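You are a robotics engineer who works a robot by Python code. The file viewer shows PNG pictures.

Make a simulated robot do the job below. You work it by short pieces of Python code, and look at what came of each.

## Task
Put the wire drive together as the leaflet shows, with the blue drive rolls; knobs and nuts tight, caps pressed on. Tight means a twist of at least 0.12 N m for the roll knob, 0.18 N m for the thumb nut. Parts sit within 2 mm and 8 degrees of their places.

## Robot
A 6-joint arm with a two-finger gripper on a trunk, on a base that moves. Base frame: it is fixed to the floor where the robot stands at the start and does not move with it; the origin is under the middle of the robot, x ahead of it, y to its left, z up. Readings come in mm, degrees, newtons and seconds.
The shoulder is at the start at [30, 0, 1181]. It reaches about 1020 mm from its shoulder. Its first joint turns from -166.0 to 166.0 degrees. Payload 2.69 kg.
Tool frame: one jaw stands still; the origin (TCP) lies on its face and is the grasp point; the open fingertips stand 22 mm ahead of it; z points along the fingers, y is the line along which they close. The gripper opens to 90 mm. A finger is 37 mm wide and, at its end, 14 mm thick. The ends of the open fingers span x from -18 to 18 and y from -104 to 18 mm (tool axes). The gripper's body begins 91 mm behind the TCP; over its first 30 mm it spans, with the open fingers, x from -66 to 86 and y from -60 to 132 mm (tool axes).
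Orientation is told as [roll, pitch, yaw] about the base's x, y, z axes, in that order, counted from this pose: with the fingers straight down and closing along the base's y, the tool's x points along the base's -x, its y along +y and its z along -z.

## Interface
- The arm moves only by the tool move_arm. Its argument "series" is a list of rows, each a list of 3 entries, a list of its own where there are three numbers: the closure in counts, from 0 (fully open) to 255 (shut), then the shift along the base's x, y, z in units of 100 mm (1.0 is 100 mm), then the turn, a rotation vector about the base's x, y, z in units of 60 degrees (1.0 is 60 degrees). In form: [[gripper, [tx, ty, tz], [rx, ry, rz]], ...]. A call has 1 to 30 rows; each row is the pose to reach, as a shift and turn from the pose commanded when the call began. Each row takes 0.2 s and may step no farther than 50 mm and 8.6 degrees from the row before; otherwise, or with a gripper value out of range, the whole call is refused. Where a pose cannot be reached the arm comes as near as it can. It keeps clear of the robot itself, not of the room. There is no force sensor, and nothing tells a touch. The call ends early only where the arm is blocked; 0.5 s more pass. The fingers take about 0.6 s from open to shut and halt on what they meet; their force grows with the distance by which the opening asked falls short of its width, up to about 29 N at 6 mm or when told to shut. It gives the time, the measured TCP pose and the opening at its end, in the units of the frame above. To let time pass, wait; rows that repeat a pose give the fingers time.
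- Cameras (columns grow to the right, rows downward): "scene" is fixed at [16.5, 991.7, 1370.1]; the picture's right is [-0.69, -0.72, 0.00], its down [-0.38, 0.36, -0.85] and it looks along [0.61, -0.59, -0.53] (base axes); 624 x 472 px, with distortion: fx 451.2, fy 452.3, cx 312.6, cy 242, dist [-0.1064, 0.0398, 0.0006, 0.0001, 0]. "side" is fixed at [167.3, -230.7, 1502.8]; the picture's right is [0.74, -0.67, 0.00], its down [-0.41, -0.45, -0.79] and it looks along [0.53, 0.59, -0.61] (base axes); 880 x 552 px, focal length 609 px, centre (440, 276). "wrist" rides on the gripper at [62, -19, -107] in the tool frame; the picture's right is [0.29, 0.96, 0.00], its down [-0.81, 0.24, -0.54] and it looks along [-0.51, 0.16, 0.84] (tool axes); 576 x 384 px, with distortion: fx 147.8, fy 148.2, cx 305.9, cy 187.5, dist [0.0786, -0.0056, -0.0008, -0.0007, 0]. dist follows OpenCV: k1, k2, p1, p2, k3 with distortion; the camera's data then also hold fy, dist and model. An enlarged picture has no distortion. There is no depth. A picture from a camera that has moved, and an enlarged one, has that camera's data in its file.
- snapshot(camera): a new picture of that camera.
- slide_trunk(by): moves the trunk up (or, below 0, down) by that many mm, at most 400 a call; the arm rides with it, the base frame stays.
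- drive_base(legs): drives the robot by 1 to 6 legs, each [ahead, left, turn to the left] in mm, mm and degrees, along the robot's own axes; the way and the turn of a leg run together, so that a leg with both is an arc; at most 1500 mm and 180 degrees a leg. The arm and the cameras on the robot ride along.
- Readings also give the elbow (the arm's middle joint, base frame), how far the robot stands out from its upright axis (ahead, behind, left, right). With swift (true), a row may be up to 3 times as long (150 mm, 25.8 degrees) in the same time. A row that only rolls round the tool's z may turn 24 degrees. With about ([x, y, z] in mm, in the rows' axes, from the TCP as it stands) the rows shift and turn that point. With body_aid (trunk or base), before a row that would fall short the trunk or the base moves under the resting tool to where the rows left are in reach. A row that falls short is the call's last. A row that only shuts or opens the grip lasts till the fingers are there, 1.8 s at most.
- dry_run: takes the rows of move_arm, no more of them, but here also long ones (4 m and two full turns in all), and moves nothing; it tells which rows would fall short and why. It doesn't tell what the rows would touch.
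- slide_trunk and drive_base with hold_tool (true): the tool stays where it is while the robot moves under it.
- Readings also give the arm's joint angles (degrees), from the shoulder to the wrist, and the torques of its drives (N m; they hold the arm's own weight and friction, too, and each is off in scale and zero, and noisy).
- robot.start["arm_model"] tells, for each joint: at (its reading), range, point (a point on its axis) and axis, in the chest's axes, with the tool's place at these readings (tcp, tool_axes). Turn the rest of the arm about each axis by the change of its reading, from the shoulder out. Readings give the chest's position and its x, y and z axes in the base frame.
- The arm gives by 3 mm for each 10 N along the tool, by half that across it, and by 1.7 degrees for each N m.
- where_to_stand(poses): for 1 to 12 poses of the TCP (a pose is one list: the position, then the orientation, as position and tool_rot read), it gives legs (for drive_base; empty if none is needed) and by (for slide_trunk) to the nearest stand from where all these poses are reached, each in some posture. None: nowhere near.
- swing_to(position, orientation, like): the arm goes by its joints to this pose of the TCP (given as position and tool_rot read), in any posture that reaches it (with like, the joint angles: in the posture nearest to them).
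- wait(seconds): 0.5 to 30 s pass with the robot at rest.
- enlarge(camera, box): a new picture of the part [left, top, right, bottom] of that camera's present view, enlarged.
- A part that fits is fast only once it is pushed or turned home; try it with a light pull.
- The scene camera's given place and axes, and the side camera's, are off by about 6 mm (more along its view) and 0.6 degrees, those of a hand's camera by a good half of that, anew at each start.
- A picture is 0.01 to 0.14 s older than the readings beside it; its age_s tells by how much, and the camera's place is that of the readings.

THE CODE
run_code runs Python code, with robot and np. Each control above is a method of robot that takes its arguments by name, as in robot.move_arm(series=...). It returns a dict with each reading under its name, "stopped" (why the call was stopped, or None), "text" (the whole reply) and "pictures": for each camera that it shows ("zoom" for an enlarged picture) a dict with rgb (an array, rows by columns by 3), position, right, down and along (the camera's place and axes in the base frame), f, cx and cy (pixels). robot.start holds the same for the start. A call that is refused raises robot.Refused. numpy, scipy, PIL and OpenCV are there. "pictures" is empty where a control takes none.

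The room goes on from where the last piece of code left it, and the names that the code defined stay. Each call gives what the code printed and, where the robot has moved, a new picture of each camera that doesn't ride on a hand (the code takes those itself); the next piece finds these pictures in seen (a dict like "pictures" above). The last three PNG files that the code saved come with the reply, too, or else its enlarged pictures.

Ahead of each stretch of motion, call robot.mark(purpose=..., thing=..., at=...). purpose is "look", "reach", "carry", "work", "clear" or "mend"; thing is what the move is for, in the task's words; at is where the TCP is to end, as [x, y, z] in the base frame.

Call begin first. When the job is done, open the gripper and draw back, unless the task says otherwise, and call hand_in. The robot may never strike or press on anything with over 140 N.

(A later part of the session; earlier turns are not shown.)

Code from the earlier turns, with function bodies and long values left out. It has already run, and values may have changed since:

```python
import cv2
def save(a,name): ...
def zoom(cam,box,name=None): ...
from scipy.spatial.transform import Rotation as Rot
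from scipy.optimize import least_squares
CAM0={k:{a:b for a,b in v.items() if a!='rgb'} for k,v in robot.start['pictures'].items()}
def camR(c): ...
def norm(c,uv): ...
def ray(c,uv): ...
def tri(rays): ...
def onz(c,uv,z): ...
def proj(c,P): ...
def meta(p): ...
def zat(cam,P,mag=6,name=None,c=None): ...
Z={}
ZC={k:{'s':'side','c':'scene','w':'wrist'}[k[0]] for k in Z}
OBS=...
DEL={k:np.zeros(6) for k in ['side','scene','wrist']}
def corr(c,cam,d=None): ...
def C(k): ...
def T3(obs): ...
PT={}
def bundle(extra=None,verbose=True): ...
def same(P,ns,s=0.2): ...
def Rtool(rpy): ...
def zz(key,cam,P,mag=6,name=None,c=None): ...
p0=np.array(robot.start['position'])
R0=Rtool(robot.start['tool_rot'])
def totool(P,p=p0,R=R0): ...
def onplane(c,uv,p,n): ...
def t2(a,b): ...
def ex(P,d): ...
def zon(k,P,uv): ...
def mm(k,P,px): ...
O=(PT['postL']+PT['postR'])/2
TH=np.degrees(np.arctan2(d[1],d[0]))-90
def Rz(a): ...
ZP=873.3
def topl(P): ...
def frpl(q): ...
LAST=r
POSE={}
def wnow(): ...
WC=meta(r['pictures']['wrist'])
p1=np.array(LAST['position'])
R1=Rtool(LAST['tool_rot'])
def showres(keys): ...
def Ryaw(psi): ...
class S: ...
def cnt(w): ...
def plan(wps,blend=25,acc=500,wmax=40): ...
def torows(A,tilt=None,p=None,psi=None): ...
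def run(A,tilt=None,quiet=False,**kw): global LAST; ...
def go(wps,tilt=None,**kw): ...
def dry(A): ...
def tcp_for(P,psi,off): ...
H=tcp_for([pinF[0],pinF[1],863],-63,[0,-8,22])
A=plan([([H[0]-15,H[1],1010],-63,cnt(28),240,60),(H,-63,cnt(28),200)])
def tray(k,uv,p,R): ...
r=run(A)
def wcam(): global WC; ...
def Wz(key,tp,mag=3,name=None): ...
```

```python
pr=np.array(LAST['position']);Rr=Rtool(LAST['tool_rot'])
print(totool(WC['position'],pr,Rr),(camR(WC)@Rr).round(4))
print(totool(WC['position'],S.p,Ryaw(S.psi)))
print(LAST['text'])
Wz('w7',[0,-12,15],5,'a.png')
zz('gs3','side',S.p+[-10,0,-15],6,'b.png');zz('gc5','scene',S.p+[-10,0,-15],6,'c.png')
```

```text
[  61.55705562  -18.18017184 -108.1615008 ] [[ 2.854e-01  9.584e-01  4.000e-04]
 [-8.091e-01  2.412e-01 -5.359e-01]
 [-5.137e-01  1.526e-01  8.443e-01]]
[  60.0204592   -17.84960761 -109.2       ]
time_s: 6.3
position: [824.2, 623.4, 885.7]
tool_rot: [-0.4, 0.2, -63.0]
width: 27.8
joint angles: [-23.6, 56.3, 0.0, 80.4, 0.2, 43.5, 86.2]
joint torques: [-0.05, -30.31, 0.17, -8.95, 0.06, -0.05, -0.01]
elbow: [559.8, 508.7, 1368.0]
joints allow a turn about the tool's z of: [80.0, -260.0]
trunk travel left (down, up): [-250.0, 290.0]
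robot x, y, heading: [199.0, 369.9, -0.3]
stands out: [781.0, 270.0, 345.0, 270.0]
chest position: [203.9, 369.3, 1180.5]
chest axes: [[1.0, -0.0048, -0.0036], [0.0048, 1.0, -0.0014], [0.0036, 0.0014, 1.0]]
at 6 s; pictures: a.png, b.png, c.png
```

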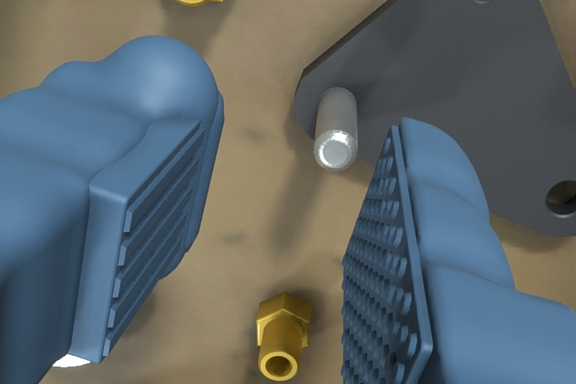

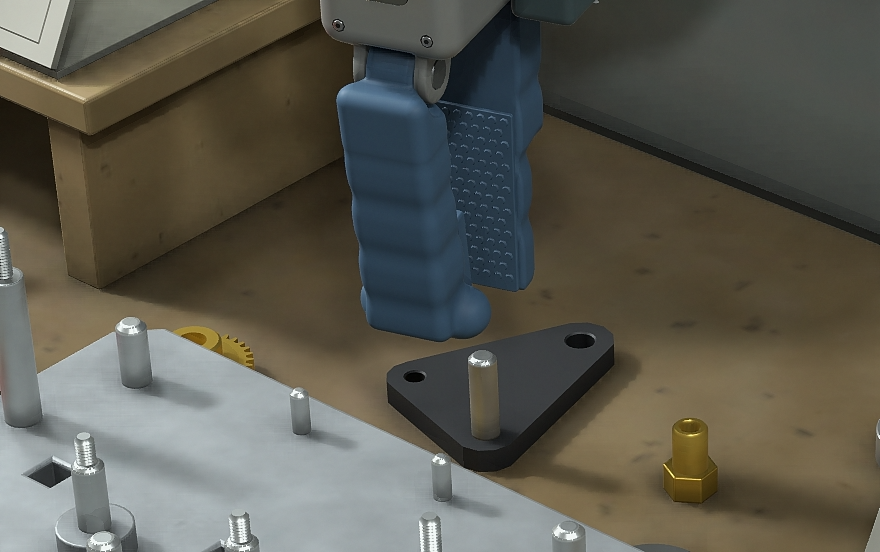

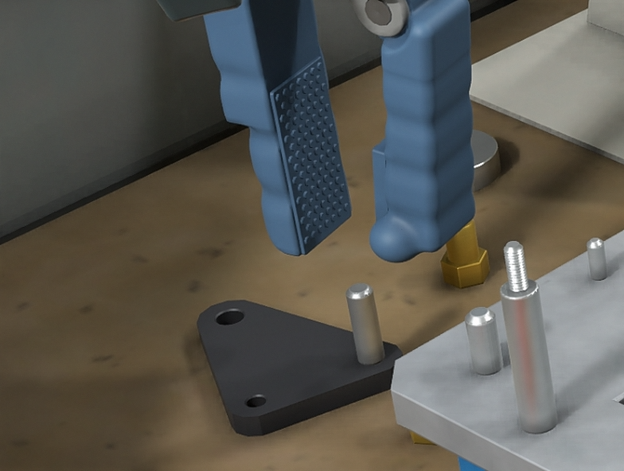

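```python
STOP={0:dict(p=p0,R=R0,cam=CAM0['wrist']),1:dict(p=p1,R=R1,cam=meta(Z['w4'])),2:dict(p=pr,R=Rr,cam=meta(Z['w7']),cmd=(S.p.copy(),S.psi))}
PID={k:0 for k in ['w1','w2','w3','gw1','gw2','gw3','gs1','gc1']}; PID.update(w4=1,w5=1,gc2=1,gc4=1,w6=2,w7=2,gs2=2,gs3=2,gc3=2,gc5=2)
MNT0=(np.array([62,-19,-107.]),camR(dict(right=[.2863,.958,-.0007],down=[-.8086,.2412,-.5367],along=[-.514,.1543,.8438])))
DEL['wrist']=np.zeros(6); DP={}
def toolpose(i,d=None):
    d=DP.get(i,np.zeros(6)) if d is None else d
    return STOP[i]['p']+d[:3], Rot.from_rotvec(np.radians(d[3:])).as_matrix()@STOP[i]['R']
def mount(d=None):
    d=DEL['wrist'] if d is None else d
    return MNT0[0]+d[:3], Rot.from_rotvec(np.radians(d[3:])).as_matrix()@MNT0[1]
def wristcam(k,p,R,d=None):
    mp,mR=mount(d); o=meta(Z[k]); o['position']=p+R@mp; o['right'],o['down'],o['along']=mR@R.T; return o
def Ct(k): return wristcam(k,np.zeros(3),np.eye(3))
def C(k):
    if ZC[k]=='wrist': return wristcam(k,*toolpose(PID[k]))
    return corr(Z[k],ZC[k])
TOBS={'A':dict(gs1=(320,344),gw2=(326,104),w7=(392,126),gc5=(305,254)),'C':dict(gs1=(263,116),gw2=(343,251),w7=(425,351),gc5=(273,95)),
'B':dict(gw2=(290,194),w7=(345,258),gs3=(516,291),gc5=(351,216)),'D':dict(gw2=(292,358),gs3=(511,115),gc5=(322,57))}
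TP={'A':np.array([18,0,21.]),'B':np.array([-18,0,21.]),'C':np.array([18,0,-45.]),'D':np.array([-18,0,-45.])}
for n,o in {'aFpin':dict(w6=(304,180),w7=(335.5,152),gs3=(482,356),gc5=(359,289)),'aFsm':dict(w6=(379.5,93.5),gs3=(414,376.5),gc5=(256,401)),'aFbig':dict(w6=(422,202),gs3=(579,340.5),gc5=(230,316)),
 'hex1':dict(w6=(275,288.5),w7=(278,365),gs3=(689,426)),'postL':dict(gc5=(513,245)),'bigL':dict(gs3=(131,323))}.items(): OBS[n].update(o)
for n in ['w1a','w1c','w2a','w1b','w2b','w2c']: OBS[n].pop('w2',None)
OBS['capA'].pop('w1',None)
from scipy.sparse import lil_matrix
def rv(R): return np.degrees(Rot.from_matrix(R).as_rotvec())
CMDOFF=np.zeros(6)
def fastproj(R,pos,c,P):
    q=(P-pos)@R.T; return np.stack([q[:,0]/q[:,2]*c['f']+c['cx'],q[:,1]/q[:,2]*c['f']+c['cy']],1)
def bundle(extra=None,verbose=False):
    global CMDOFF
    names=[n for n in OBS if len(OBS[n])>1]; cams=['side','scene','wrist']; st=sorted(STOP); tn=list(TOBS)
    x0=np.concatenate([DEL[c] for c in cams]+[CMDOFF]+[DP.get(i,np.zeros(6)) for i in st]+[TP[n] for n in tn]+[PT[n] if n in PT else T3(OBS[n])[0] for n in names])
    keys=sorted({k for n in names for k in OBS[n]}|{k for n in tn for k in TOBS[n]})
    idx={k:[i for i,n in enumerate(names) if k in OBS[n]] for k in keys}; tdx={k:[i for i,n in enumerate(tn) if k in TOBS[n]] for k in keys}
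    uvs={k:np.array([OBS[names[i]][k] for i in idx[k]]+[TOBS[tn[i]][k] for i in tdx[k]],float) for k in keys}
    RF={c:camR(CAM0[c]) for c in ['side','scene']}; RW={i:camR(STOP[i]['cam']) for i in st}
    o1=24;o2=o1+6*len(st);o3=o2+3*len(tn)
    def f(x):
        d={c:x[6*i:6*i+6] for i,c in enumerate(cams)}; co=x[18:24]; T=x[o2:o3].reshape(-1,3); P=x[o3:].reshape(-1,3); res=[]
        tp={i:toolpose(i,x[o1+6*j:o1+6*j+6]) for j,i in enumerate(st)}; mp,mR=mount(d['wrist'])
        cp={c:(Rot.from_rotvec(np.radians(d[c][3:])).as_matrix()@RF[c],CAM0[c]['position']+RF[c].T@d[c][:3]) for c in RF}
        for k in keys:
            Q=P[idx[k]]
            if tdx[k]: p,R=tp[PID[k]]; Q=np.vstack([Q,p+T[tdx[k]]@R.T])
            if ZC[k]=='wrist': p,R=tp[PID[k]]; cR,cpos=mR@R.T,p+R@mp
            else: cR,cpos=cp[ZC[k]]
            res.append((fastproj(cR,cpos,Z[k],Q)-uvs[k]).ravel()/0.8)
        for c in cams: res.append(d[c]/([4,4,7,.4,.4,.4] if c!='wrist' else [2.5,2.5,3,.3,.3,.3]))
        res.append(co/[2,2,2,.4,.4,.4])
        for j,i in enumerate(st):
            p,R=tp[i]; res.append(x[o1+6*j:o1+6*j+6]/[.7,.7,.7,.13,.13,.13])
            res.append((p+R@MNT0[0]-STOP[i]['cam']['position'])/.7); res.append(rv((MNT0[1]@R.T).T@RW[i])/.13)
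            if 'cmd' in STOP[i]:
                res.append((p-STOP[i]['cmd'][0]-co[:3])/.7); res.append((rv(R@Ryaw(STOP[i]['cmd'][1]).T)-STOP[i].get('tilt',0)-co[3:])/.15)
        A_,C_,B_,D_=[T[tn.index(n)] for n in 'ACBD']
        res.append(np.array([A_[0]+B_[0],C_[0]+D_[0],A_[0]-C_[0],A_[2]-B_[2],C_[2]-D_[2],A_[1]-B_[1],C_[1]-D_[1],A_[1]-C_[1]])/.2); res.append([(A_[1]-.4)/.5,(A_[2]-21.5)/.7])
        if extra: res.append(np.array(extra(dict(zip(names,P)),d)).ravel())
        return np.concatenate(res)
    s=least_squares(f,x0,loss='soft_l1',f_scale=2,max_nfev=25)
    for i,c in enumerate(cams): DEL[c]=s.x[6*i:6*i+6]
    CMDOFF=s.x[18:24]
    for j,i in enumerate(st): DP[i]=s.x[o1+6*j:o1+6*j+6]
    for n,p in zip(tn,s.x[o2:o3].reshape(-1,3)): TP[n]=p
    for n,p in zip(names,s.x[o3:].reshape(-1,3)): PT[n]=p
    print('cost',round(s.cost,1),{c:DEL[c].round(2).tolist() for c in cams},'cmdoff',CMDOFF.round(2)); print({i:DP[i].round(2).tolist() for i in st[-4:]}); print({n:TP[n].round(1).tolist() for n in tn})
    return s
import time; t0=time.time(); s=bundle(ex); print(time.time()-t0)
showres(['w4','w5','w6','w7','gs3','gc5'])
for n in TOBS: print(n,{k:(proj(C(k),toolpose(PID[k])[0]+toolpose(PID[k])[1]@TP[n])[0]-uv).round(1).tolist() for k,uv in TOBS[n].items()})
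for n in ['aFpin','aFsm','aFbig','postL','postR','g1','arrow']: print(n,PT[n].round(1))
```

```text
cost 86.1 {'side': [0.79, 1.47, 0.03, -0.11, 0.17, 0.09], 'scene': [-2.05, -2.74, 10.87, 0.28, 0.54, -0.16], 'wrist': [-1.23, -3.9, -2.36, 0.06, 0.0, 0.36]} cmdoff [ 0.47 -0.75  1.19 -0.04  0.42 -0.03]
{0: [-0.43, 0.81, -0.5, 0.05, 0.04, -0.0], 1: [0.96, -0.51, -0.36, -0.05, 0.1, 0.02], 2: [0.38, 0.38, 0.63, -0.04, 0.02, -0.04]}
{'A': [15.0, 0.3, 21.6], 'C': [14.5, 0.4, -44.6], 'B': [-14.9, 0.2, 21.6], 'D': [-14.5, 0.3, -44.5]}
4.1131041049957275
w4 {'postL': [-1.1, -0.5], 'postR': [-0.4, -0.8], 'bigL': [0.4, 0.2], 'bigR': [0.5, 0.9], 'smL': [-0.2, 0.3], 'smR': [0.3, 0.1], 'shL': [0.9, 1.0], 'shR': [-0.7, 2.0], 'shM': [-1.2, -0.8], 'aFpin': [-0.3, 0.2], 'aFsm': [0.8, -0.2], 'scr1': [-0.0, -0.1], 'scr2': [-0.2, 0.2], 'arrow': [0.3, -0.5], 'g3': [1.1, -0.2]}
w5 {'postL': [0.1, 0.2], 'bigL': [0.6, 1.0], 'bigR': [0.3, 0.7], 'smL': [-0.2, -0.1], 'smR': [-0.7, -0.5], 'aFpin': [0.2, 0.3], 'aFbig': [0.2, -0.9], 'aFsm': [-0.1, -0.6], 'steel1': [-0.1, -0.3], 'hex1': [-0.8, -1.2]}
w6 {'aFpin': [-0.2, -0.4], 'aFbig': [-0.3, 0.7], 'aFsm': [0.3, -0.1], 'hex1': [-0.3, -0.0]}
w7 {'aFpin': [-0.4, 0.5], 'hex1': [0.2, 0.6]}
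gs3 {'bigL': [-0.1, -0.5], 'aFpin': [0.3, 0.4], 'aFbig': [0.5, -0.4], 'aFsm': [0.5, -0.2], 'hex1': [0.1, -0.2]}
gc5 {'postL': [0.0, 0.1], 'aFpin': [-0.3, 0.0], 'aFbig': [-0.0, 1.1], 'aFsm': [0.1, 0.4]}
A {'gs1': [1.1, -0.3], 'gw2': [-3.5, 1.8], 'w7': [1.2, -0.5], 'gc5': [0.2, 0.0]}
C {'gs1': [-0.7, 0.1], 'gw2': [-0.1, -0.4], 'w7': [-0.1, -0.6], 'gc5': [0.5, -2.2]}
B {'gw2': [1.5, -2.8], 'w7': [-0.0, 0.1], 'gs3': [1.2, 0.2], 'gc5': [0.6, -1.6]}
D {'gw2': [0.3, 1.0], 'gs3': [-0.7, 1.4], 'gc5': [-1.0, 0.0]}
aFpin [820.8 618.  839.8]
aFsm [825.3 663.9 808.5]
aFbig [884.7 643.  808.6]
postL [655.1 642.1 942.4]
postR [657.  431.8 942. ]
g1 [555.1 270.  809.7]
arrow [588.9 576.9 875.1]
at 6 s; pictures: none, as the robot has not moved
```

```python
pt,Rt=toolpose(2)
def tt(P,i): p,R=toolpose(i); return (np.array(P)-p)@R
b,e=T3(dict(w7=(160,95),gc5=(392,240)));print('bulb+',tt(b,2).round(1),e,'r',mm('w7',b,60),mm('gc5',b,22))
b,e=T3(dict(w7=(113,192),gc5=(373,151)));print('padroot',tt(b,2).round(1),e)
for uv in [(113,192),(200,121),(224,100)]:
    print(uv,[onplane(Ct('w7'),uv,np.array([x,0,0.]),np.array([1,0,0.])).round(1) for x in (13,15)])
print('bulb- side',[tt(onplane(C('gs3'),(464,311),pt+Rt@[x,0,0],Rt[:,0]),2).round(1) for x in (-10,-12,-14)],mm('gs3',b,26))
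for uv in [(440,252),(438,90),(423,30),(402,262)]: print('back',tt(onplane(C('gc5'),uv,pt+Rt@[16,0,0],Rt[:,0]),2).round(1))
for uv in [(283,252),(264,215),(251,130),(225,120),(209,10)]: print('fixed back',tt(onplane(C('gc5'),uv,pt+Rt@[16,0,0],Rt[:,0]),2).round(1))
print('hinge',tt(onplane(C('gc5'),(378,11),pt+Rt@[16,0,0],Rt[:,0]),2).round(1))
print('pin',tt(PT['aFpin'],2).round(1), 'tool',pt.round(1),rv(Rt@Ryaw(S.psi).T).round(2))
```

```text
bulb+ [ 14.4 -39.2   7.9] [np.float64(0.8563921762046987), np.float64(0.8563921762047182)] r 9.7 7.9
padroot [ 15.  -37.8 -28.3] [np.float64(0.3465581798264127), np.float64(0.3465581798263405)]
(113, 192) [array([ 13. , -38.5, -25.5]), array([ 15. , -37.9, -29. ])]
(200, 121) [array([ 13. , -32.4,   3.7]), array([ 15. , -32. ,  -1.1])]
(224, 100) [array([ 13. , -30.2,  15.4]), array([ 15. , -29.9,  10.2])]
bulb- side [array([-10. , -31.9,  12.7]), array([-12. , -36.1,   9.9]), array([-14. , -40.3,   7.2])] 8.5
back [ 16.  -59.    8.8]
back [ 16.  -69.3 -57.9]
back [ 16.  -67.2 -80.3]
back [ 16.  -42.1  16.2]
fixed back [16.   9.2 21.8]
fixed back [16.  14.2  7.1]
fixed back [ 16.   12.2 -28.4]
fixed back [ 16.   22.6 -30.7]
fixed back [ 16.   19.4 -74.6]
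hinge [ 16.  -50.5 -84.9]
pin [-3.6 -5.6 46.6] tool [824.6 623.8 886.3] [-0.05  0.47 -0.04]
at 6 s; pictures: none, as the robot has not moved
```

```python
S.p=S.p+CMDOFF[:3]; STOP[2]['cmd']=(S.p.copy(),S.psi); CMDOFF[:3]=0
STOP[2]['tilt']=np.array([-0.05,0.35,0]); CMDOFF[3:]-=STOP[2]['tilt']
ZA=(PT['aFsm'][2]+PT['aFbig'][2])/2
G=tcp_for([PT['aFpin'][0],PT['aFpin'][1],ZA+4],-63,[0,-6.3,22])
robot.mark(purpose='reach',thing='right black arm',at=G.round(0).tolist())
go([([G[0],G[1],S.p[2]-18],-63,S.g,100,10),(G,-63,S.g,80)],tilt=[0.05,-0.35,0])
def grip(g,n=2): return run([np.r_[S.p,S.psi,g]]*n)
Wz('t',[0,-8,15],5,'a.png')
```

```text
t 7.7 cmd [826.4 620.8 834.6] -63.0 176 | err [-1.8 -1.1 -0.9] rot [0.2, 0.0, -63.1] w 27.8 tq [-0.07, -31.03, 0.26, -8.77, 0.06, -0.04, -0.03] j7 86.3
at 8 s; pictures: scene, side, a.png
```

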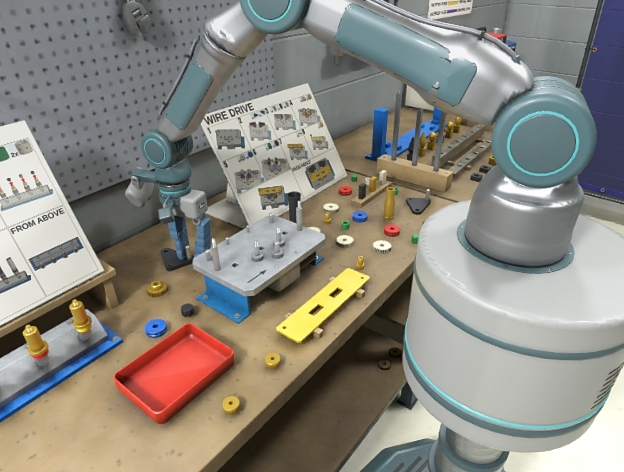

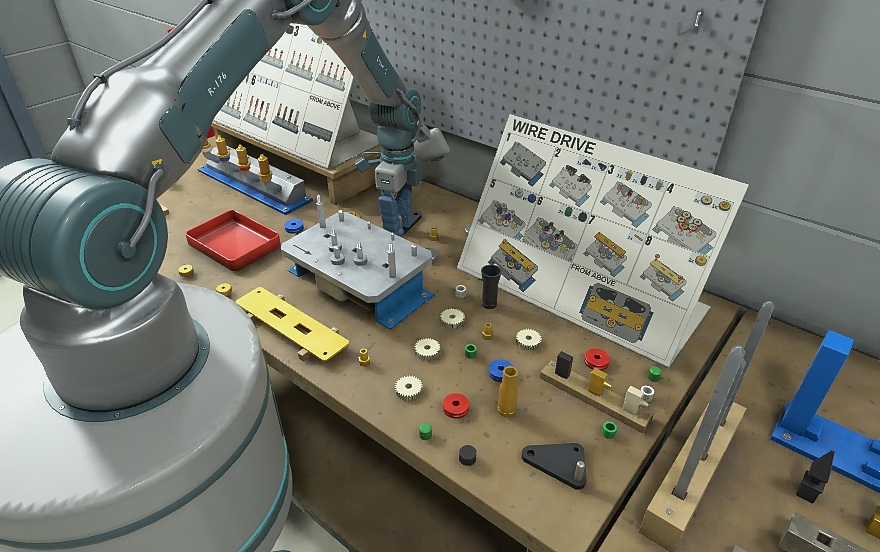

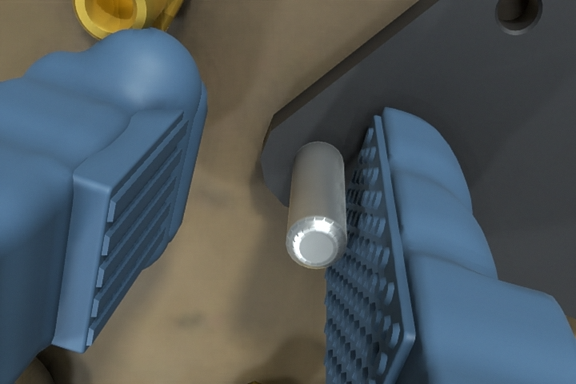

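```python
def tz(k,uv,z):
    o,d=ray(Ct(k),uv); return o+d*(z-o[2])/d[2]
print(tz('t',(316,245),-5.2))
r=grip(255,1)
Wz('t',[0,-8,15],5,'a.png');Wz('t2',[10,15,25],2.6,'b.png')
```

```text
[ 0.52415033 -6.55791172 -5.2       ]
t 8.4 cmd [826.4 620.8 834.6] -63.0 255 | err [ 0.4 -1.1 -1.4] rot [0.2, -0.1, -63.1] w 8.8 tq [-0.52, -31.52, 0.02, -8.41, -0.03, -0.2, 0.01] j7 86.4
at 8 s; pictures: scene, side, a.png, b.png
```

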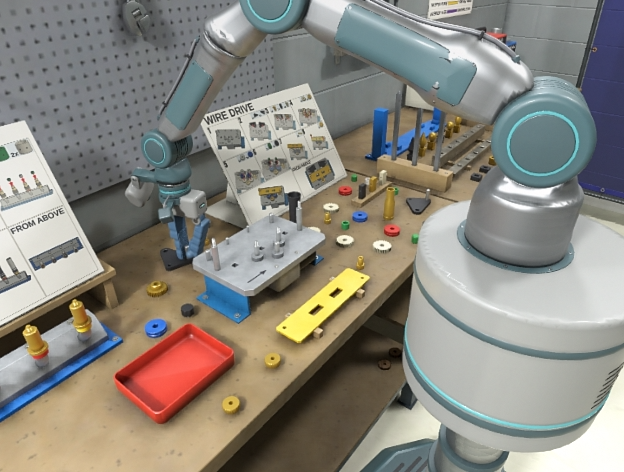

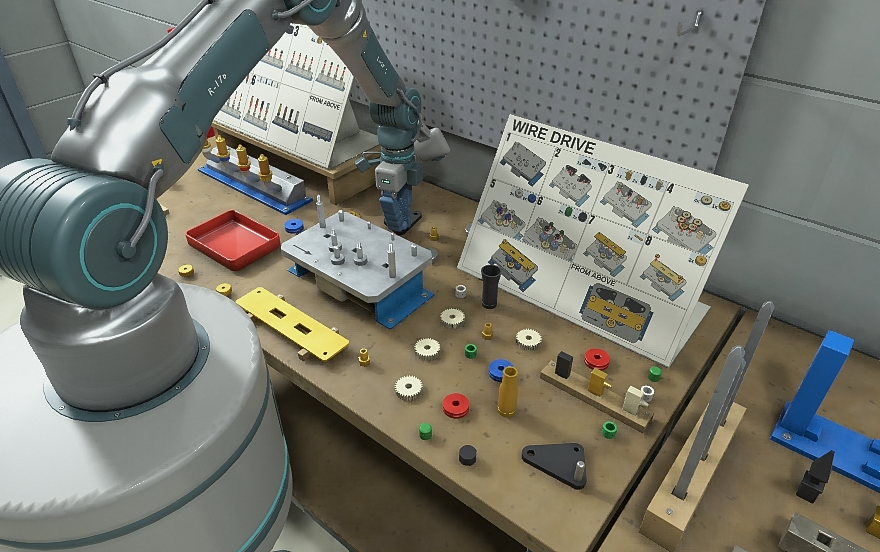

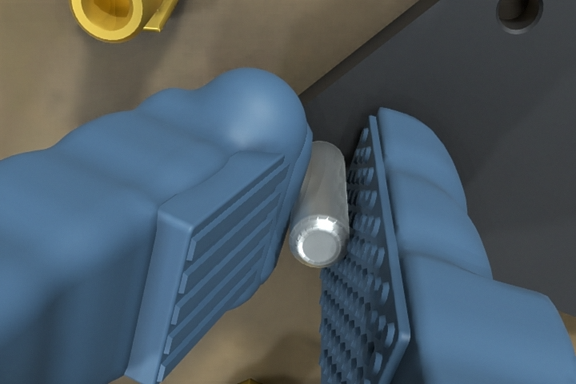

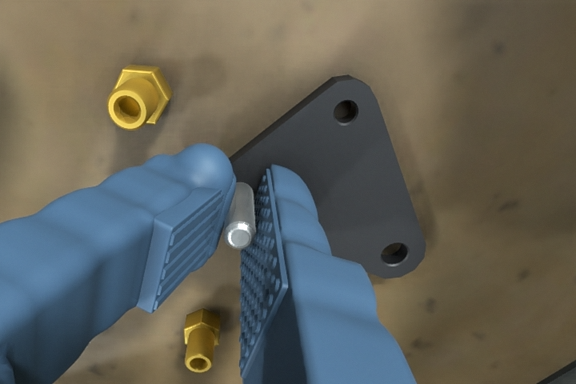

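```python
NOM={'postL':(16,104,67.5),'postR':(-16,-104,67.5),'bigL':(54,92,21.5),'bigR':(54,-92,21.5),'smL':(66,30,14.3),'smR':(66,-30,14.3),'shL':(-20,32,39.8),'shR':(-20,-32,39.8),'shM':(-44,0,30.7)}
def fitplate():
    global O,TH,ZP
    f=lambda x: np.concatenate([Rz(x[3])@np.array(NOM[n],float)+x[:3]-PT[n] for n in NOM])
    s=least_squares(f,[655,540,874,9]); O=s.x[:3];ZP=s.x[2];TH=s.x[3]; print('plate',s.x.round(2),'res',np.abs(s.fun).max().round(2))
fitplate()
print({n:topl(PT[n]).round(1).tolist() for n in list(NOM)+['arrow','scr1','scr2']})
hs=tz('t2',(346,111),26);hb=tz('t2',(395.5,253.5),26);print(hs,hb,np.linalg.norm(hs-hb),tz('t2',(239,237),-5.2))
def pose2(a_t,b_t,a_w,b_w,near):
    """tool yaw and TCP so that tool points a_t,b_t fall on world a_w,b_w"""
    dt=Ryaw(0)@(b_t-a_t); dw=b_w-a_w
    psi=np.degrees(np.arctan2(dw[1],dw[0])-np.arctan2(dt[1],dt[0])); psi=near+(psi-near+180)%360-180
    return tcp_for((a_w+b_w)/2,psi,(a_t+b_t)/2),psi
P,psi=pose2(hs,hb,frpl([66,-30,8.3]),frpl([54,-92,8.3]),-135);print(P,psi)
Hh=P+[0,0,29]
robot.mark(purpose='carry',thing='right black arm',at=P.round(0).tolist())
go([([S.p[0],S.p[1],965],-63,255,150,35),([Hh[0],Hh[1],965],psi,255,200,20),(Hh,psi,255,80)])
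def newstop():
    wcam(); i=max(STOP)+1; STOP[i]=dict(p=np.array(LAST['position']),R=Rtool(LAST['tool_rot']),cam=dict(WC),cmd=(S.p.copy(),S.psi)); return i
def views(tag,tp,mag=2.6,Pw=None,m2=6):
    i=newstop(); Pw=S.p+Ryaw(S.psi)@np.array(tp,float) if Pw is None else Pw
    Wz('w'+tag,tp,mag,'a.png'); zz('s'+tag,'side',Pw,m2,'b.png'); zz('c'+tag,'scene',Pw,m2,'c.png')
    for k in 'wsc': PID[k+tag]=i
    return i
views('10',[10,15,35],2.6)
```

```text
plate [656.04 536.8  874.84   9.2 ] res 0.34
{'postL': [15.9, 104.1, 67.6], 'postR': [-15.8, -103.8, 67.2], 'bigL': [54.1, 91.9, 21.5], 'bigR': [54.0, -92.2, 21.4], 'smL': [66.0, 29.9, 14.4], 'smR': [65.9, -29.8, 14.2], 'shL': [-20.0, 32.1, 40.1], 'shR': [-20.2, -32.0, 39.7], 'shM': [-43.8, -0.2, 30.6], 'arrow': [-59.9, 50.4, 0.2], 'scr1': [-68.1, 30.0, 1.6], 'scr2': [-68.1, -29.8, 1.5]}
[40.27637166 19.64508387 26.        ] [-5.7063538  63.38856979 26.        ] 63.46576715625507 [ 0.95204639 -5.51344411 -5.2       ]
[683.53924061 503.55101846 909.13705248] -135.3194981111706
t 11.8 cmd [683.5 503.6 938.1] -135.3 255 | err [-3.  -2.7 -2. ] rot [-0.1, -0.3, -135.2] w 8.8 tq [-0.97, -22.44, 0.06, -7.06, -0.01, -0.01, 0.03] j7 152.3
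at 12 s; pictures: scene, side, a.png, b.png, c.png
```

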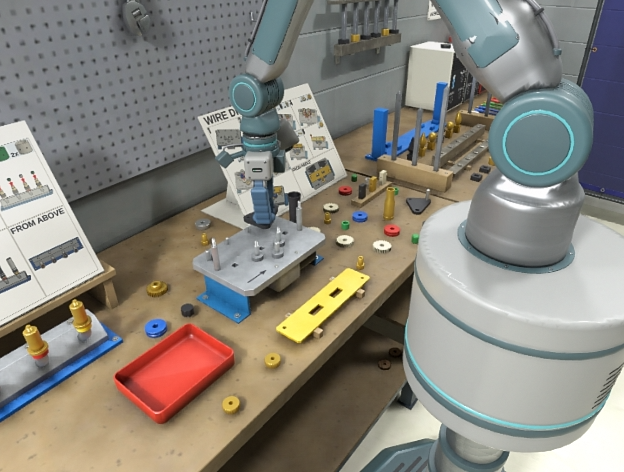

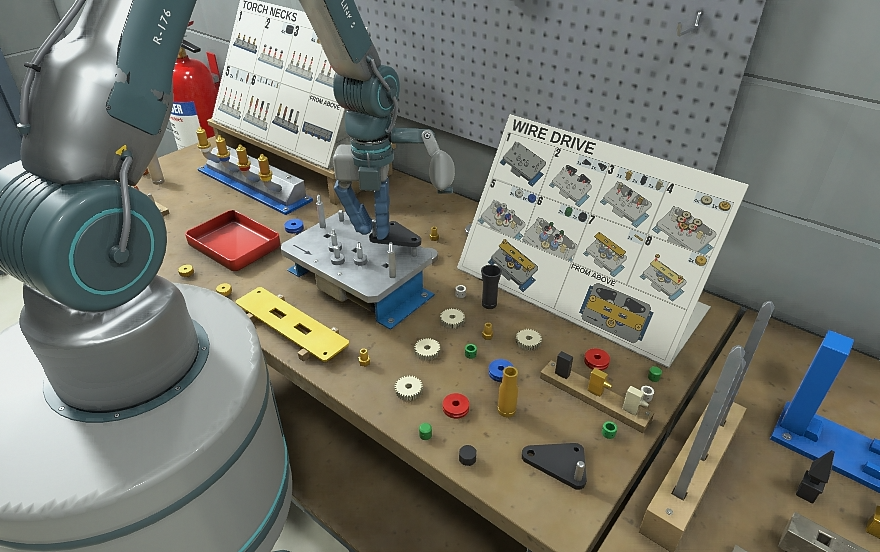

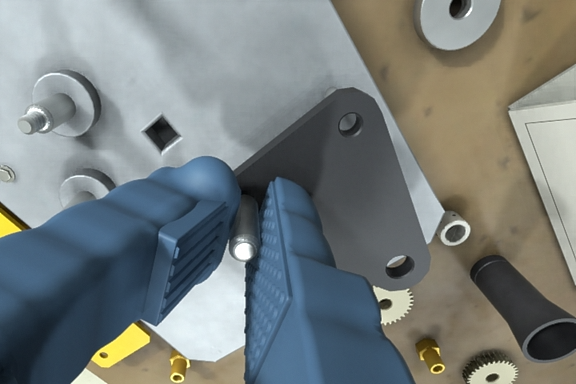

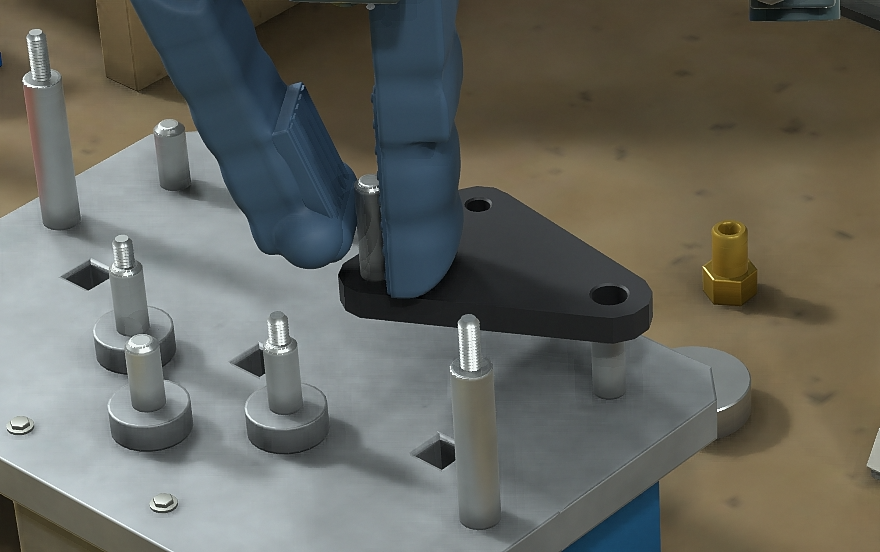

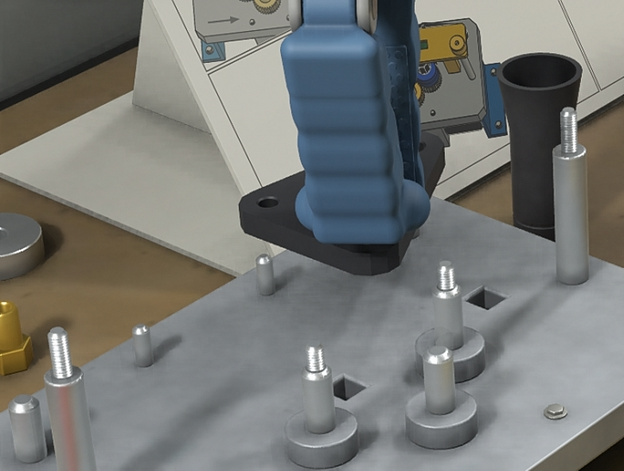

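```python
def where(k,names=None):
    H_,W_=Z[k]['rgb'].shape[:2]; c=C(k)
    out={}
    for n in (names or PT):
        if (PT[n]-c['position'])@c['along']<=0: continue
        uv=proj(c,PT[n])[0]
        if 0<uv[0]<W_ and 0<uv[1]<H_: out[n]=uv.round(0).tolist()
    print(k,out)
where('w10')
for n in ['aFpin','aFsm','aFbig']: pass
a=T3(dict(s10=(478,205),c10=(267,202)));print(topl(a[0]).round(1),a[1])
for o in [dict(s10=(478,205),w10=(350,124)),dict(s10=(609,294),w10=(400,266)),dict(s10=(368,180),w10=(243,250))]:
    a=T3(o);print(topl(a[0]).round(1),np.round(a[1],1),tt(a[0],3).round(1))
print(totool(WC['position'],S.p,Ryaw(S.psi)),STOP[3]['p']-S.p, STOP[3]['cam']['position']-Ryaw(S.psi)@MNT0[0]-S.p)
Wz('w11',[20,-55,60],5,'a.png');PID['w11']=3
Wz('w12',[0,80,70],4,'b.png');PID['w12']=3
```

```text
w10 {'bigR': [396.0, 241.0], 'smR': [344.0, 99.0], 'shL': [30.0, 125.0], 'shR': [168.0, 258.0], 'shM': [73.0, 223.0], 'scr1': [8.0, 174.0], 'scr2': [109.0, 263.0], 'g2': [304.0, 362.0], 'g3': [388.0, 304.0], 'g4': [496.0, 377.0], 'brR': [107.0, 354.0], 'bs2': [119.0, 296.0], 'w2a': [34.0, 268.0], 'w2b': [70.0, 298.0], 'w2c': [58.0, 306.0], 'w2d': [22.0, 278.0]}
[ 64.2 -32.4  36.1] [np.float64(0.24461371000801055), np.float64(0.24461371000805426)]
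[ 62.9 -32.3  36. ] [1. 1.] [40.4 20.1 25. ]
[ 51.2 -94.2  36. ] [1. 1.] [-5.2 63.7 25.2]
[ 16.9 -33.9  68.3] [0.7 0.7] [ 1.9 -5.3 -7. ]
[  59.51337931  -18.56717781 -105.06294752] [-3.03924061 -2.65101846 -2.03705248] [-1.46374367 -2.05622761 -1.93705248]
at 12 s; pictures: a.png, b.png
```

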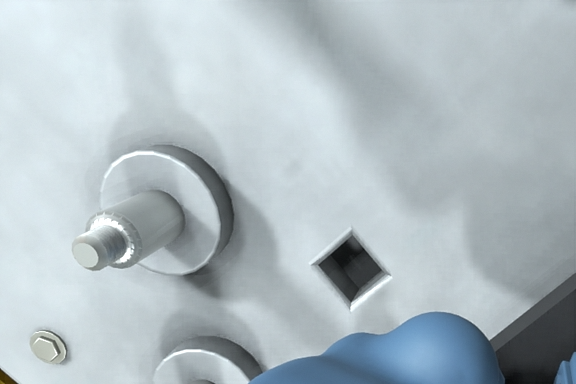

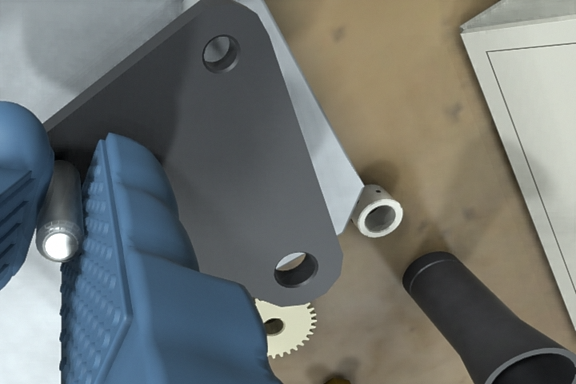

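```python
for n,o in {'shL':dict(w11=(85.5,254.5),s10=(122,238),c10=(314,349)),'scr1':dict(w11=(45.5,347)),'g3':dict(w12=(273.5,326.5)),'brR':dict(w10=(103.5,355)),'g4':dict(w10=(496,378)),
 'steel2':dict(w10=(460,7),w5=(227,113),w4=(273,297)),'sqM':dict(w11=(351,269.5),w4=(326.5,157)),'wring':dict(w12=(379,217),w4=(101.5,217),w5=(21,19)),
 'postR':dict(s10=(469,317),c10=(568,111)),'shR':dict(s10=(277,314),c10=(445,265)),'shM':dict(s10=(142,340),c10=(438,352)),'smR':dict(c10=(264,257)),
 'h1':dict(s10=(478,205),c10=(267,202),w10=(350,124),w12=(221.5,53.5)),'h2':dict(s10=(609,294),w10=(400,266),w12=(296.5,269))}.items(): OBS.setdefault(n,{}).update(o)
TOBS['A']['w12']=(101,141);TOBS['C']['w12']=(126,319);TOBS['B']['s10']=(388,295)
CMDS=1.5
import inspect
for i in STOP: 
    if 'cmd' in STOP[i]: STOP[i]['cmd_']=STOP[i].pop('cmd')
s=bundle(ex); fitplate(); showres(['w10','w11','w12','s10','c10'])
for i in (2,3): print(i,(toolpose(i)[0]-STOP[i]['cmd_'][0]).round(2),rv(toolpose(i)[1]@Ryaw(STOP[i]['cmd_'][1]).T).round(2))
print(topl(PT['h1']).round(2),topl(PT['h2']).round(2),topl(PT['sqM']).round(2),tt(PT['h1'],3).round(1),tt(PT['h2'],3).round(1))
print({n:topl(PT[n]).round(1).tolist() for n in NOM})
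```

```text
cost 118.2 {'side': [0.37, 1.68, 0.45, -0.13, 0.17, 0.08], 'scene': [-2.46, -3.1, 10.49, 0.3, 0.51, -0.16], 'wrist': [-1.21, -3.69, -2.39, 0.05, -0.01, 0.34]} cmdoff [ 0.  0. -0.  0.  0.  0.]
{0: [-0.59, 0.85, -0.52, 0.06, 0.02, -0.0], 1: [1.03, -0.53, -0.32, -0.04, 0.11, 0.01], 2: [-0.04, 0.5, 0.77, -0.05, 0.05, -0.05], 3: [1.33, -0.06, 0.12, -0.02, -0.1, 0.03]}
{'A': [14.9, 0.5, 21.6], 'C': [14.6, 0.6, -44.5], 'B': [-14.9, 0.4, 21.6], 'D': [-14.6, 0.5, -44.4]}
plate [655.81 537.13 875.04   9.19] res 0.28
w10 {'g4': [-2.9, -0.7], 'brR': [0.6, -0.2], 'steel2': [-0.2, -0.3], 'h1': [0.7, 0.2], 'h2': [0.2, 0.2]}
w11 {'shL': [-0.0, -0.4], 'scr1': [0.1, 0.8], 'sqM': [0.1, 0.2]}
w12 {'g3': [0.4, 0.3], 'wring': [0.6, 0.3], 'h1': [-0.2, -0.4], 'h2': [-0.1, -0.1]}
s10 {'postR': [-0.4, 1.8], 'shL': [-0.3, 1.0], 'shR': [-0.2, 2.1], 'shM': [0.1, 0.5], 'h1': [-0.0, -0.6], 'h2': [-0.1, 0.0]}
c10 {'postR': [-0.2, 0.1], 'smR': [-0.0, 0.6], 'shL': [0.2, -3.6], 'shR': [0.7, 0.3], 'shM': [0.1, -0.8], 'h1': [1.1, 0.6]}
2 [-0.36  0.03  0.28] [-0.06  0.5  -0.04]
3 [-1.71 -2.72 -1.91] [-0.16  0.18  0.15]
[ 63.91 -32.54  36.11] [ 52.17 -94.44  35.9 ] [-0.06  0.06 -0.38] [40.2 19.6 24.9] [-5.4 63.1 25.3]
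{'postL': [15.9, 104.1, 67.5], 'postR': [-15.8, -103.8, 67.3], 'bigL': [54.0, 91.8, 21.5], 'bigR': [54.0, -92.2, 21.4], 'smL': [66.0, 29.9, 14.4], 'smR': [65.8, -29.8, 14.3], 'shL': [-20.0, 32.1, 40.1], 'shR': [-20.1, -31.9, 39.9], 'shM': [-43.8, -0.2, 30.6]}
at 12 s; pictures: none, as the robot has not moved
```

```python
def dpl(q): return Rz(TH)@np.array(q,float)
go([(S.p+dpl([1.9,2.45,-4.5]),S.psi,255,40)])
i=views('13',[10,15,35],2.6)
Wz('w14',[20,-55,55],5,'a.png');PID['w14']=i
```

```text
t 12.5 cmd [685.  506.3 933.6] -135.3 255 | err [-0.1 -2.  -0. ] rot [0.0, -0.3, -135.2] w 8.8 tq [-0.37, -22.89, 0.21, -7.1, 0.08, 0.03, -0.04] j7 152.6
at 13 s; pictures: scene, side, b.png, c.png, a.png
```

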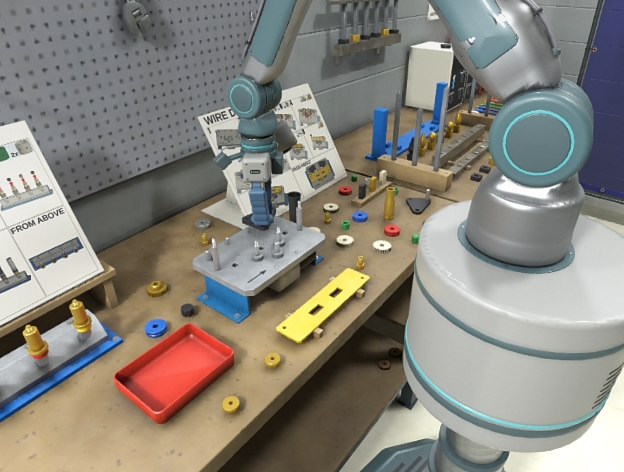

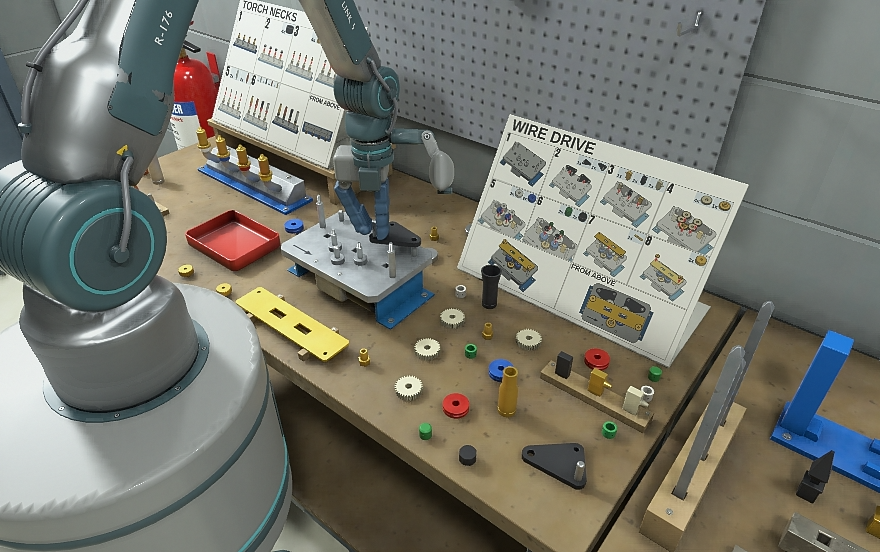

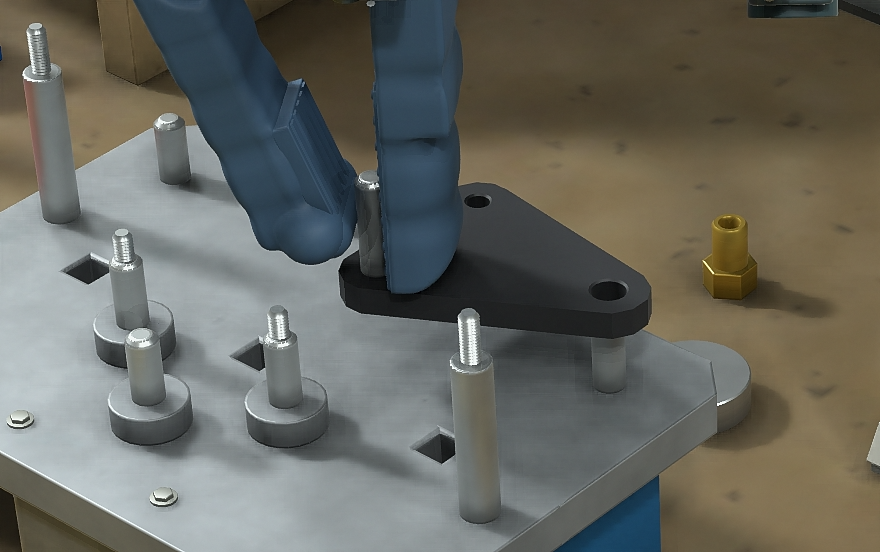

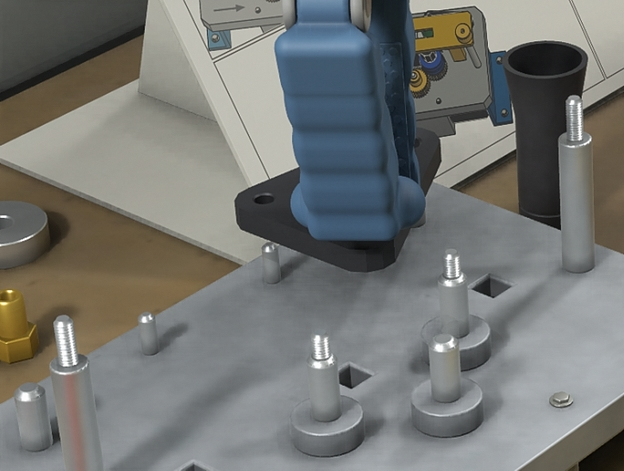

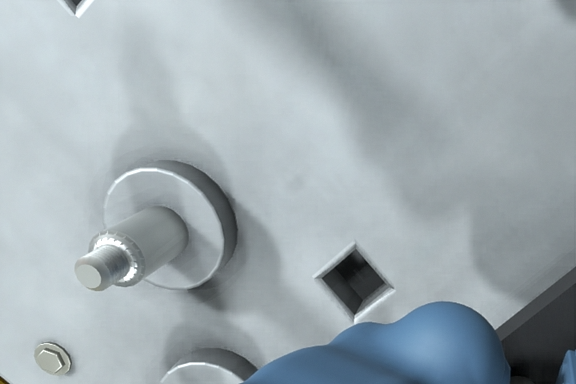

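```python
def pnp(i,obs,sig=0.8,show=True):
    """obs: list of (key, world point, uv); refines DP[i]"""
    RW=camR(STOP[i]['cam'])
    def f(x):
        p,R=toolpose(i,x); res=[x/[.9,.9,.9,.13,.13,.13],(p+R@MNT0[0]-STOP[i]['cam']['position'])/.9,rv((MNT0[1]@R.T).T@RW)/.13]
        for k,P,uv in obs:
            if isinstance(P,str): P=PT[P] if P in PT else p+R@TP[P]
            c=wristcam(k,p,R) if ZC[k]=='wrist' else C(k)
            res.append((proj(c,P)[0]-uv)/sig)
        return np.concatenate(res)
    s=least_squares(f,np.zeros(6),loss='soft_l1',f_scale=2);DP[i]=s.x
    p,R=toolpose(i); cm=STOP[i].get('cmd',STOP[i].get('cmd_'))
    if show: print('pose-cmd',(p-cm[0]).round(2),rv(R@Ryaw(cm[1]).T).round(2),'res',(s.fun[12:]*sig).round(1))
    return p,R
p,R=pnp(i,[('w14','shL',(88.5,276.5)),('w14','scr1',(51,359)),('w14','sqM',(355,282))])
for h in ['h1','h2']: print(topl(p+R@tt(PT[h],3)).round(2))
a=T3(dict(s13=(477.5,201),c13=(263.5,199)));print(topl(a[0]).round(2),a[1], topl(onz(C('s13'),(608,290),a[0][2]-.2)).round(2))
```

```text
pose-cmd [-0.51 -1.89 -0.53] [-0.25  0.28  0.15] res [ 0.4 -1.  -0.2  0.4 -0.4  0.9]
[ 67.07 -29.5   32.9 ]
[ 55.33 -91.4   32.8 ]
[ 66.55 -29.82  32.95] [np.float64(0.1547311865120858), np.float64(0.15473118651213733)] [ 54.74 -91.76  32.75]
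at 13 s; pictures: none, as the robot has not moved
```

```python
p_=S.p+dpl([-0.75,-0.3,0])
go([(p_+[0,0,-2],S.psi,255,15,1),(p_+[0,0,-25.2],S.psi,255,25)])
i=views('15',[10,15,25],2.6)
```

```text
t 14.2 cmd [684.3 505.9 908.4] -135.3 255 | err [-2.  -1.5  0.9] rot [0.2, -0.2, -135.2] w 8.8 tq [0.17, -22.92, 0.09, -5.67, -0.02, -0.11, 0.0] j7 152.7
at 14 s; pictures: scene, side, a.png, b.png, c.png
```

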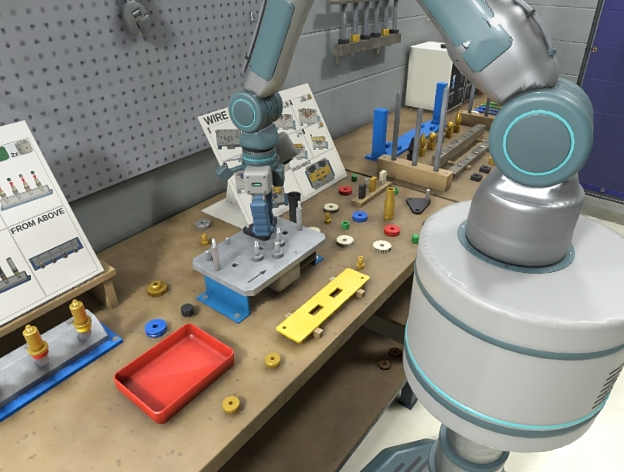

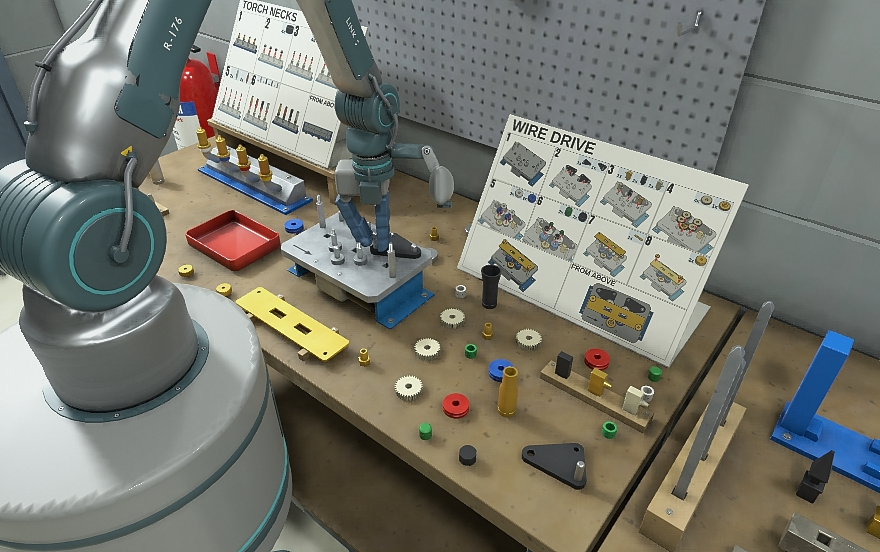

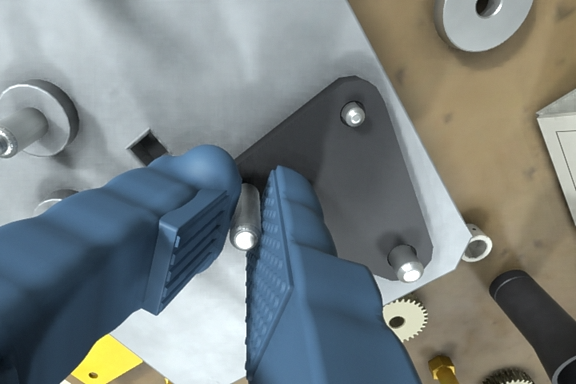

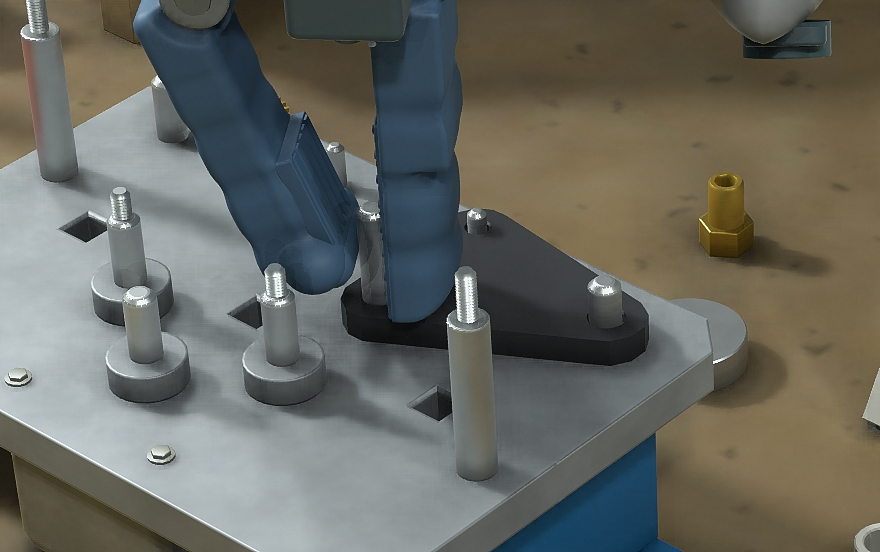

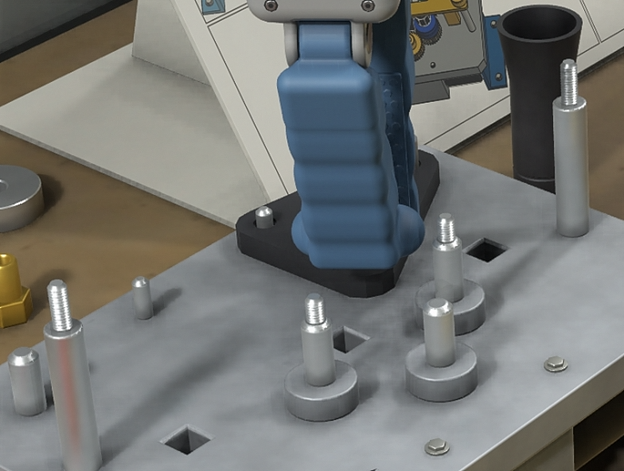

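```python
p,R=pnp(i,[('s15','B',(389,319)),('w15','A',(270,171)),('w15','smR',(355,117.5)),('w15','bigR',(411,272.5)),('w15','g3',(397,322))])
a=T3(dict(s15=(370,206),w15=(245,238)));print('pin',topl(a[0]).round(1),a[1])
for x in (-11.5,): print('bulb',tt(onplane(C('s15'),(318,257),p+R@[x,0,0],R[:,0]),i).round(1),mm('s15',p,37))
for uv in [(254,272),(225,185),(160,60),(138,25),(195,0),(290,160),(305,114)]: print('mv',tt(onplane(C('s15'),uv,p+R@[-14,0,0],R[:,0]),i).round(1))
for uv in [(425,318),(455,290),(460,225),(453,172),(463,100)]: print('fx',tt(onplane(C('s15'),uv,p+R@[-14,0,0],R[:,0]),i).round(1),tt(onplane(C('s15'),uv,p+R@[0,0,0],R[:,0]),i).round(1))
for uv in [(291,232),(425,232),(308,262),(397,262)]: print('w',tt(onplane(C('c15'),uv,p+R@[0,-21 if uv[1]<250 else -36,0],R[:,1]),i).round(1))
print('rod3',T3(dict(wc=(470,260),ws=(690,500))))
```

```text
pose-cmd [-0.95 -2.07  0.61] [-0.26 -0.03  0.16] res [ 0.8 -1.   2.8 -0.8  0.3 -0.6  1.3  1.9 -0.3 -0.6]
pin [ 20.1 -31.5  40.4] [np.float64(0.21241210068772998), np.float64(0.21241210068776636)]
bulb [-11.5 -19.9   3. ] 10.8
mv [-14.  -38.7   7.2]
mv [-14.  -44.4 -22.7]
mv [-14.  -58.9 -63.8]
mv [-14.  -63.9 -74.9]
mv [-14.  -47.1 -83.4]
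mv [-14.  -24.9 -31.8]
mv [-14.  -19.3 -47.3]
fx [-14.   10.6  21.8] [-0.   8.2 31.7]
fx [-14.   20.1  11.6] [-0.  17.8 21.2]
fx [-14.   22.8 -11.2] [-0.  20.6 -1.9]
fx [-14.   21.7 -29.2] [ -0.   19.5 -20.2]
fx [-14.   25.9 -53.2] [ -0.   23.7 -44.6]
w [ 23.3 -21.    4.8]
w [-22.6 -21.    4.5]
w [ 15.6 -36.    7.6]
w [-14.5 -36.    7.4]
rod3 (array([ 733.25843309, -100.91781389, 1019.77139338]), [np.float64(1.3514698025905654), np.float64(1.3514698025905685)])
at 14 s; pictures: none, as the robot has not moved
```

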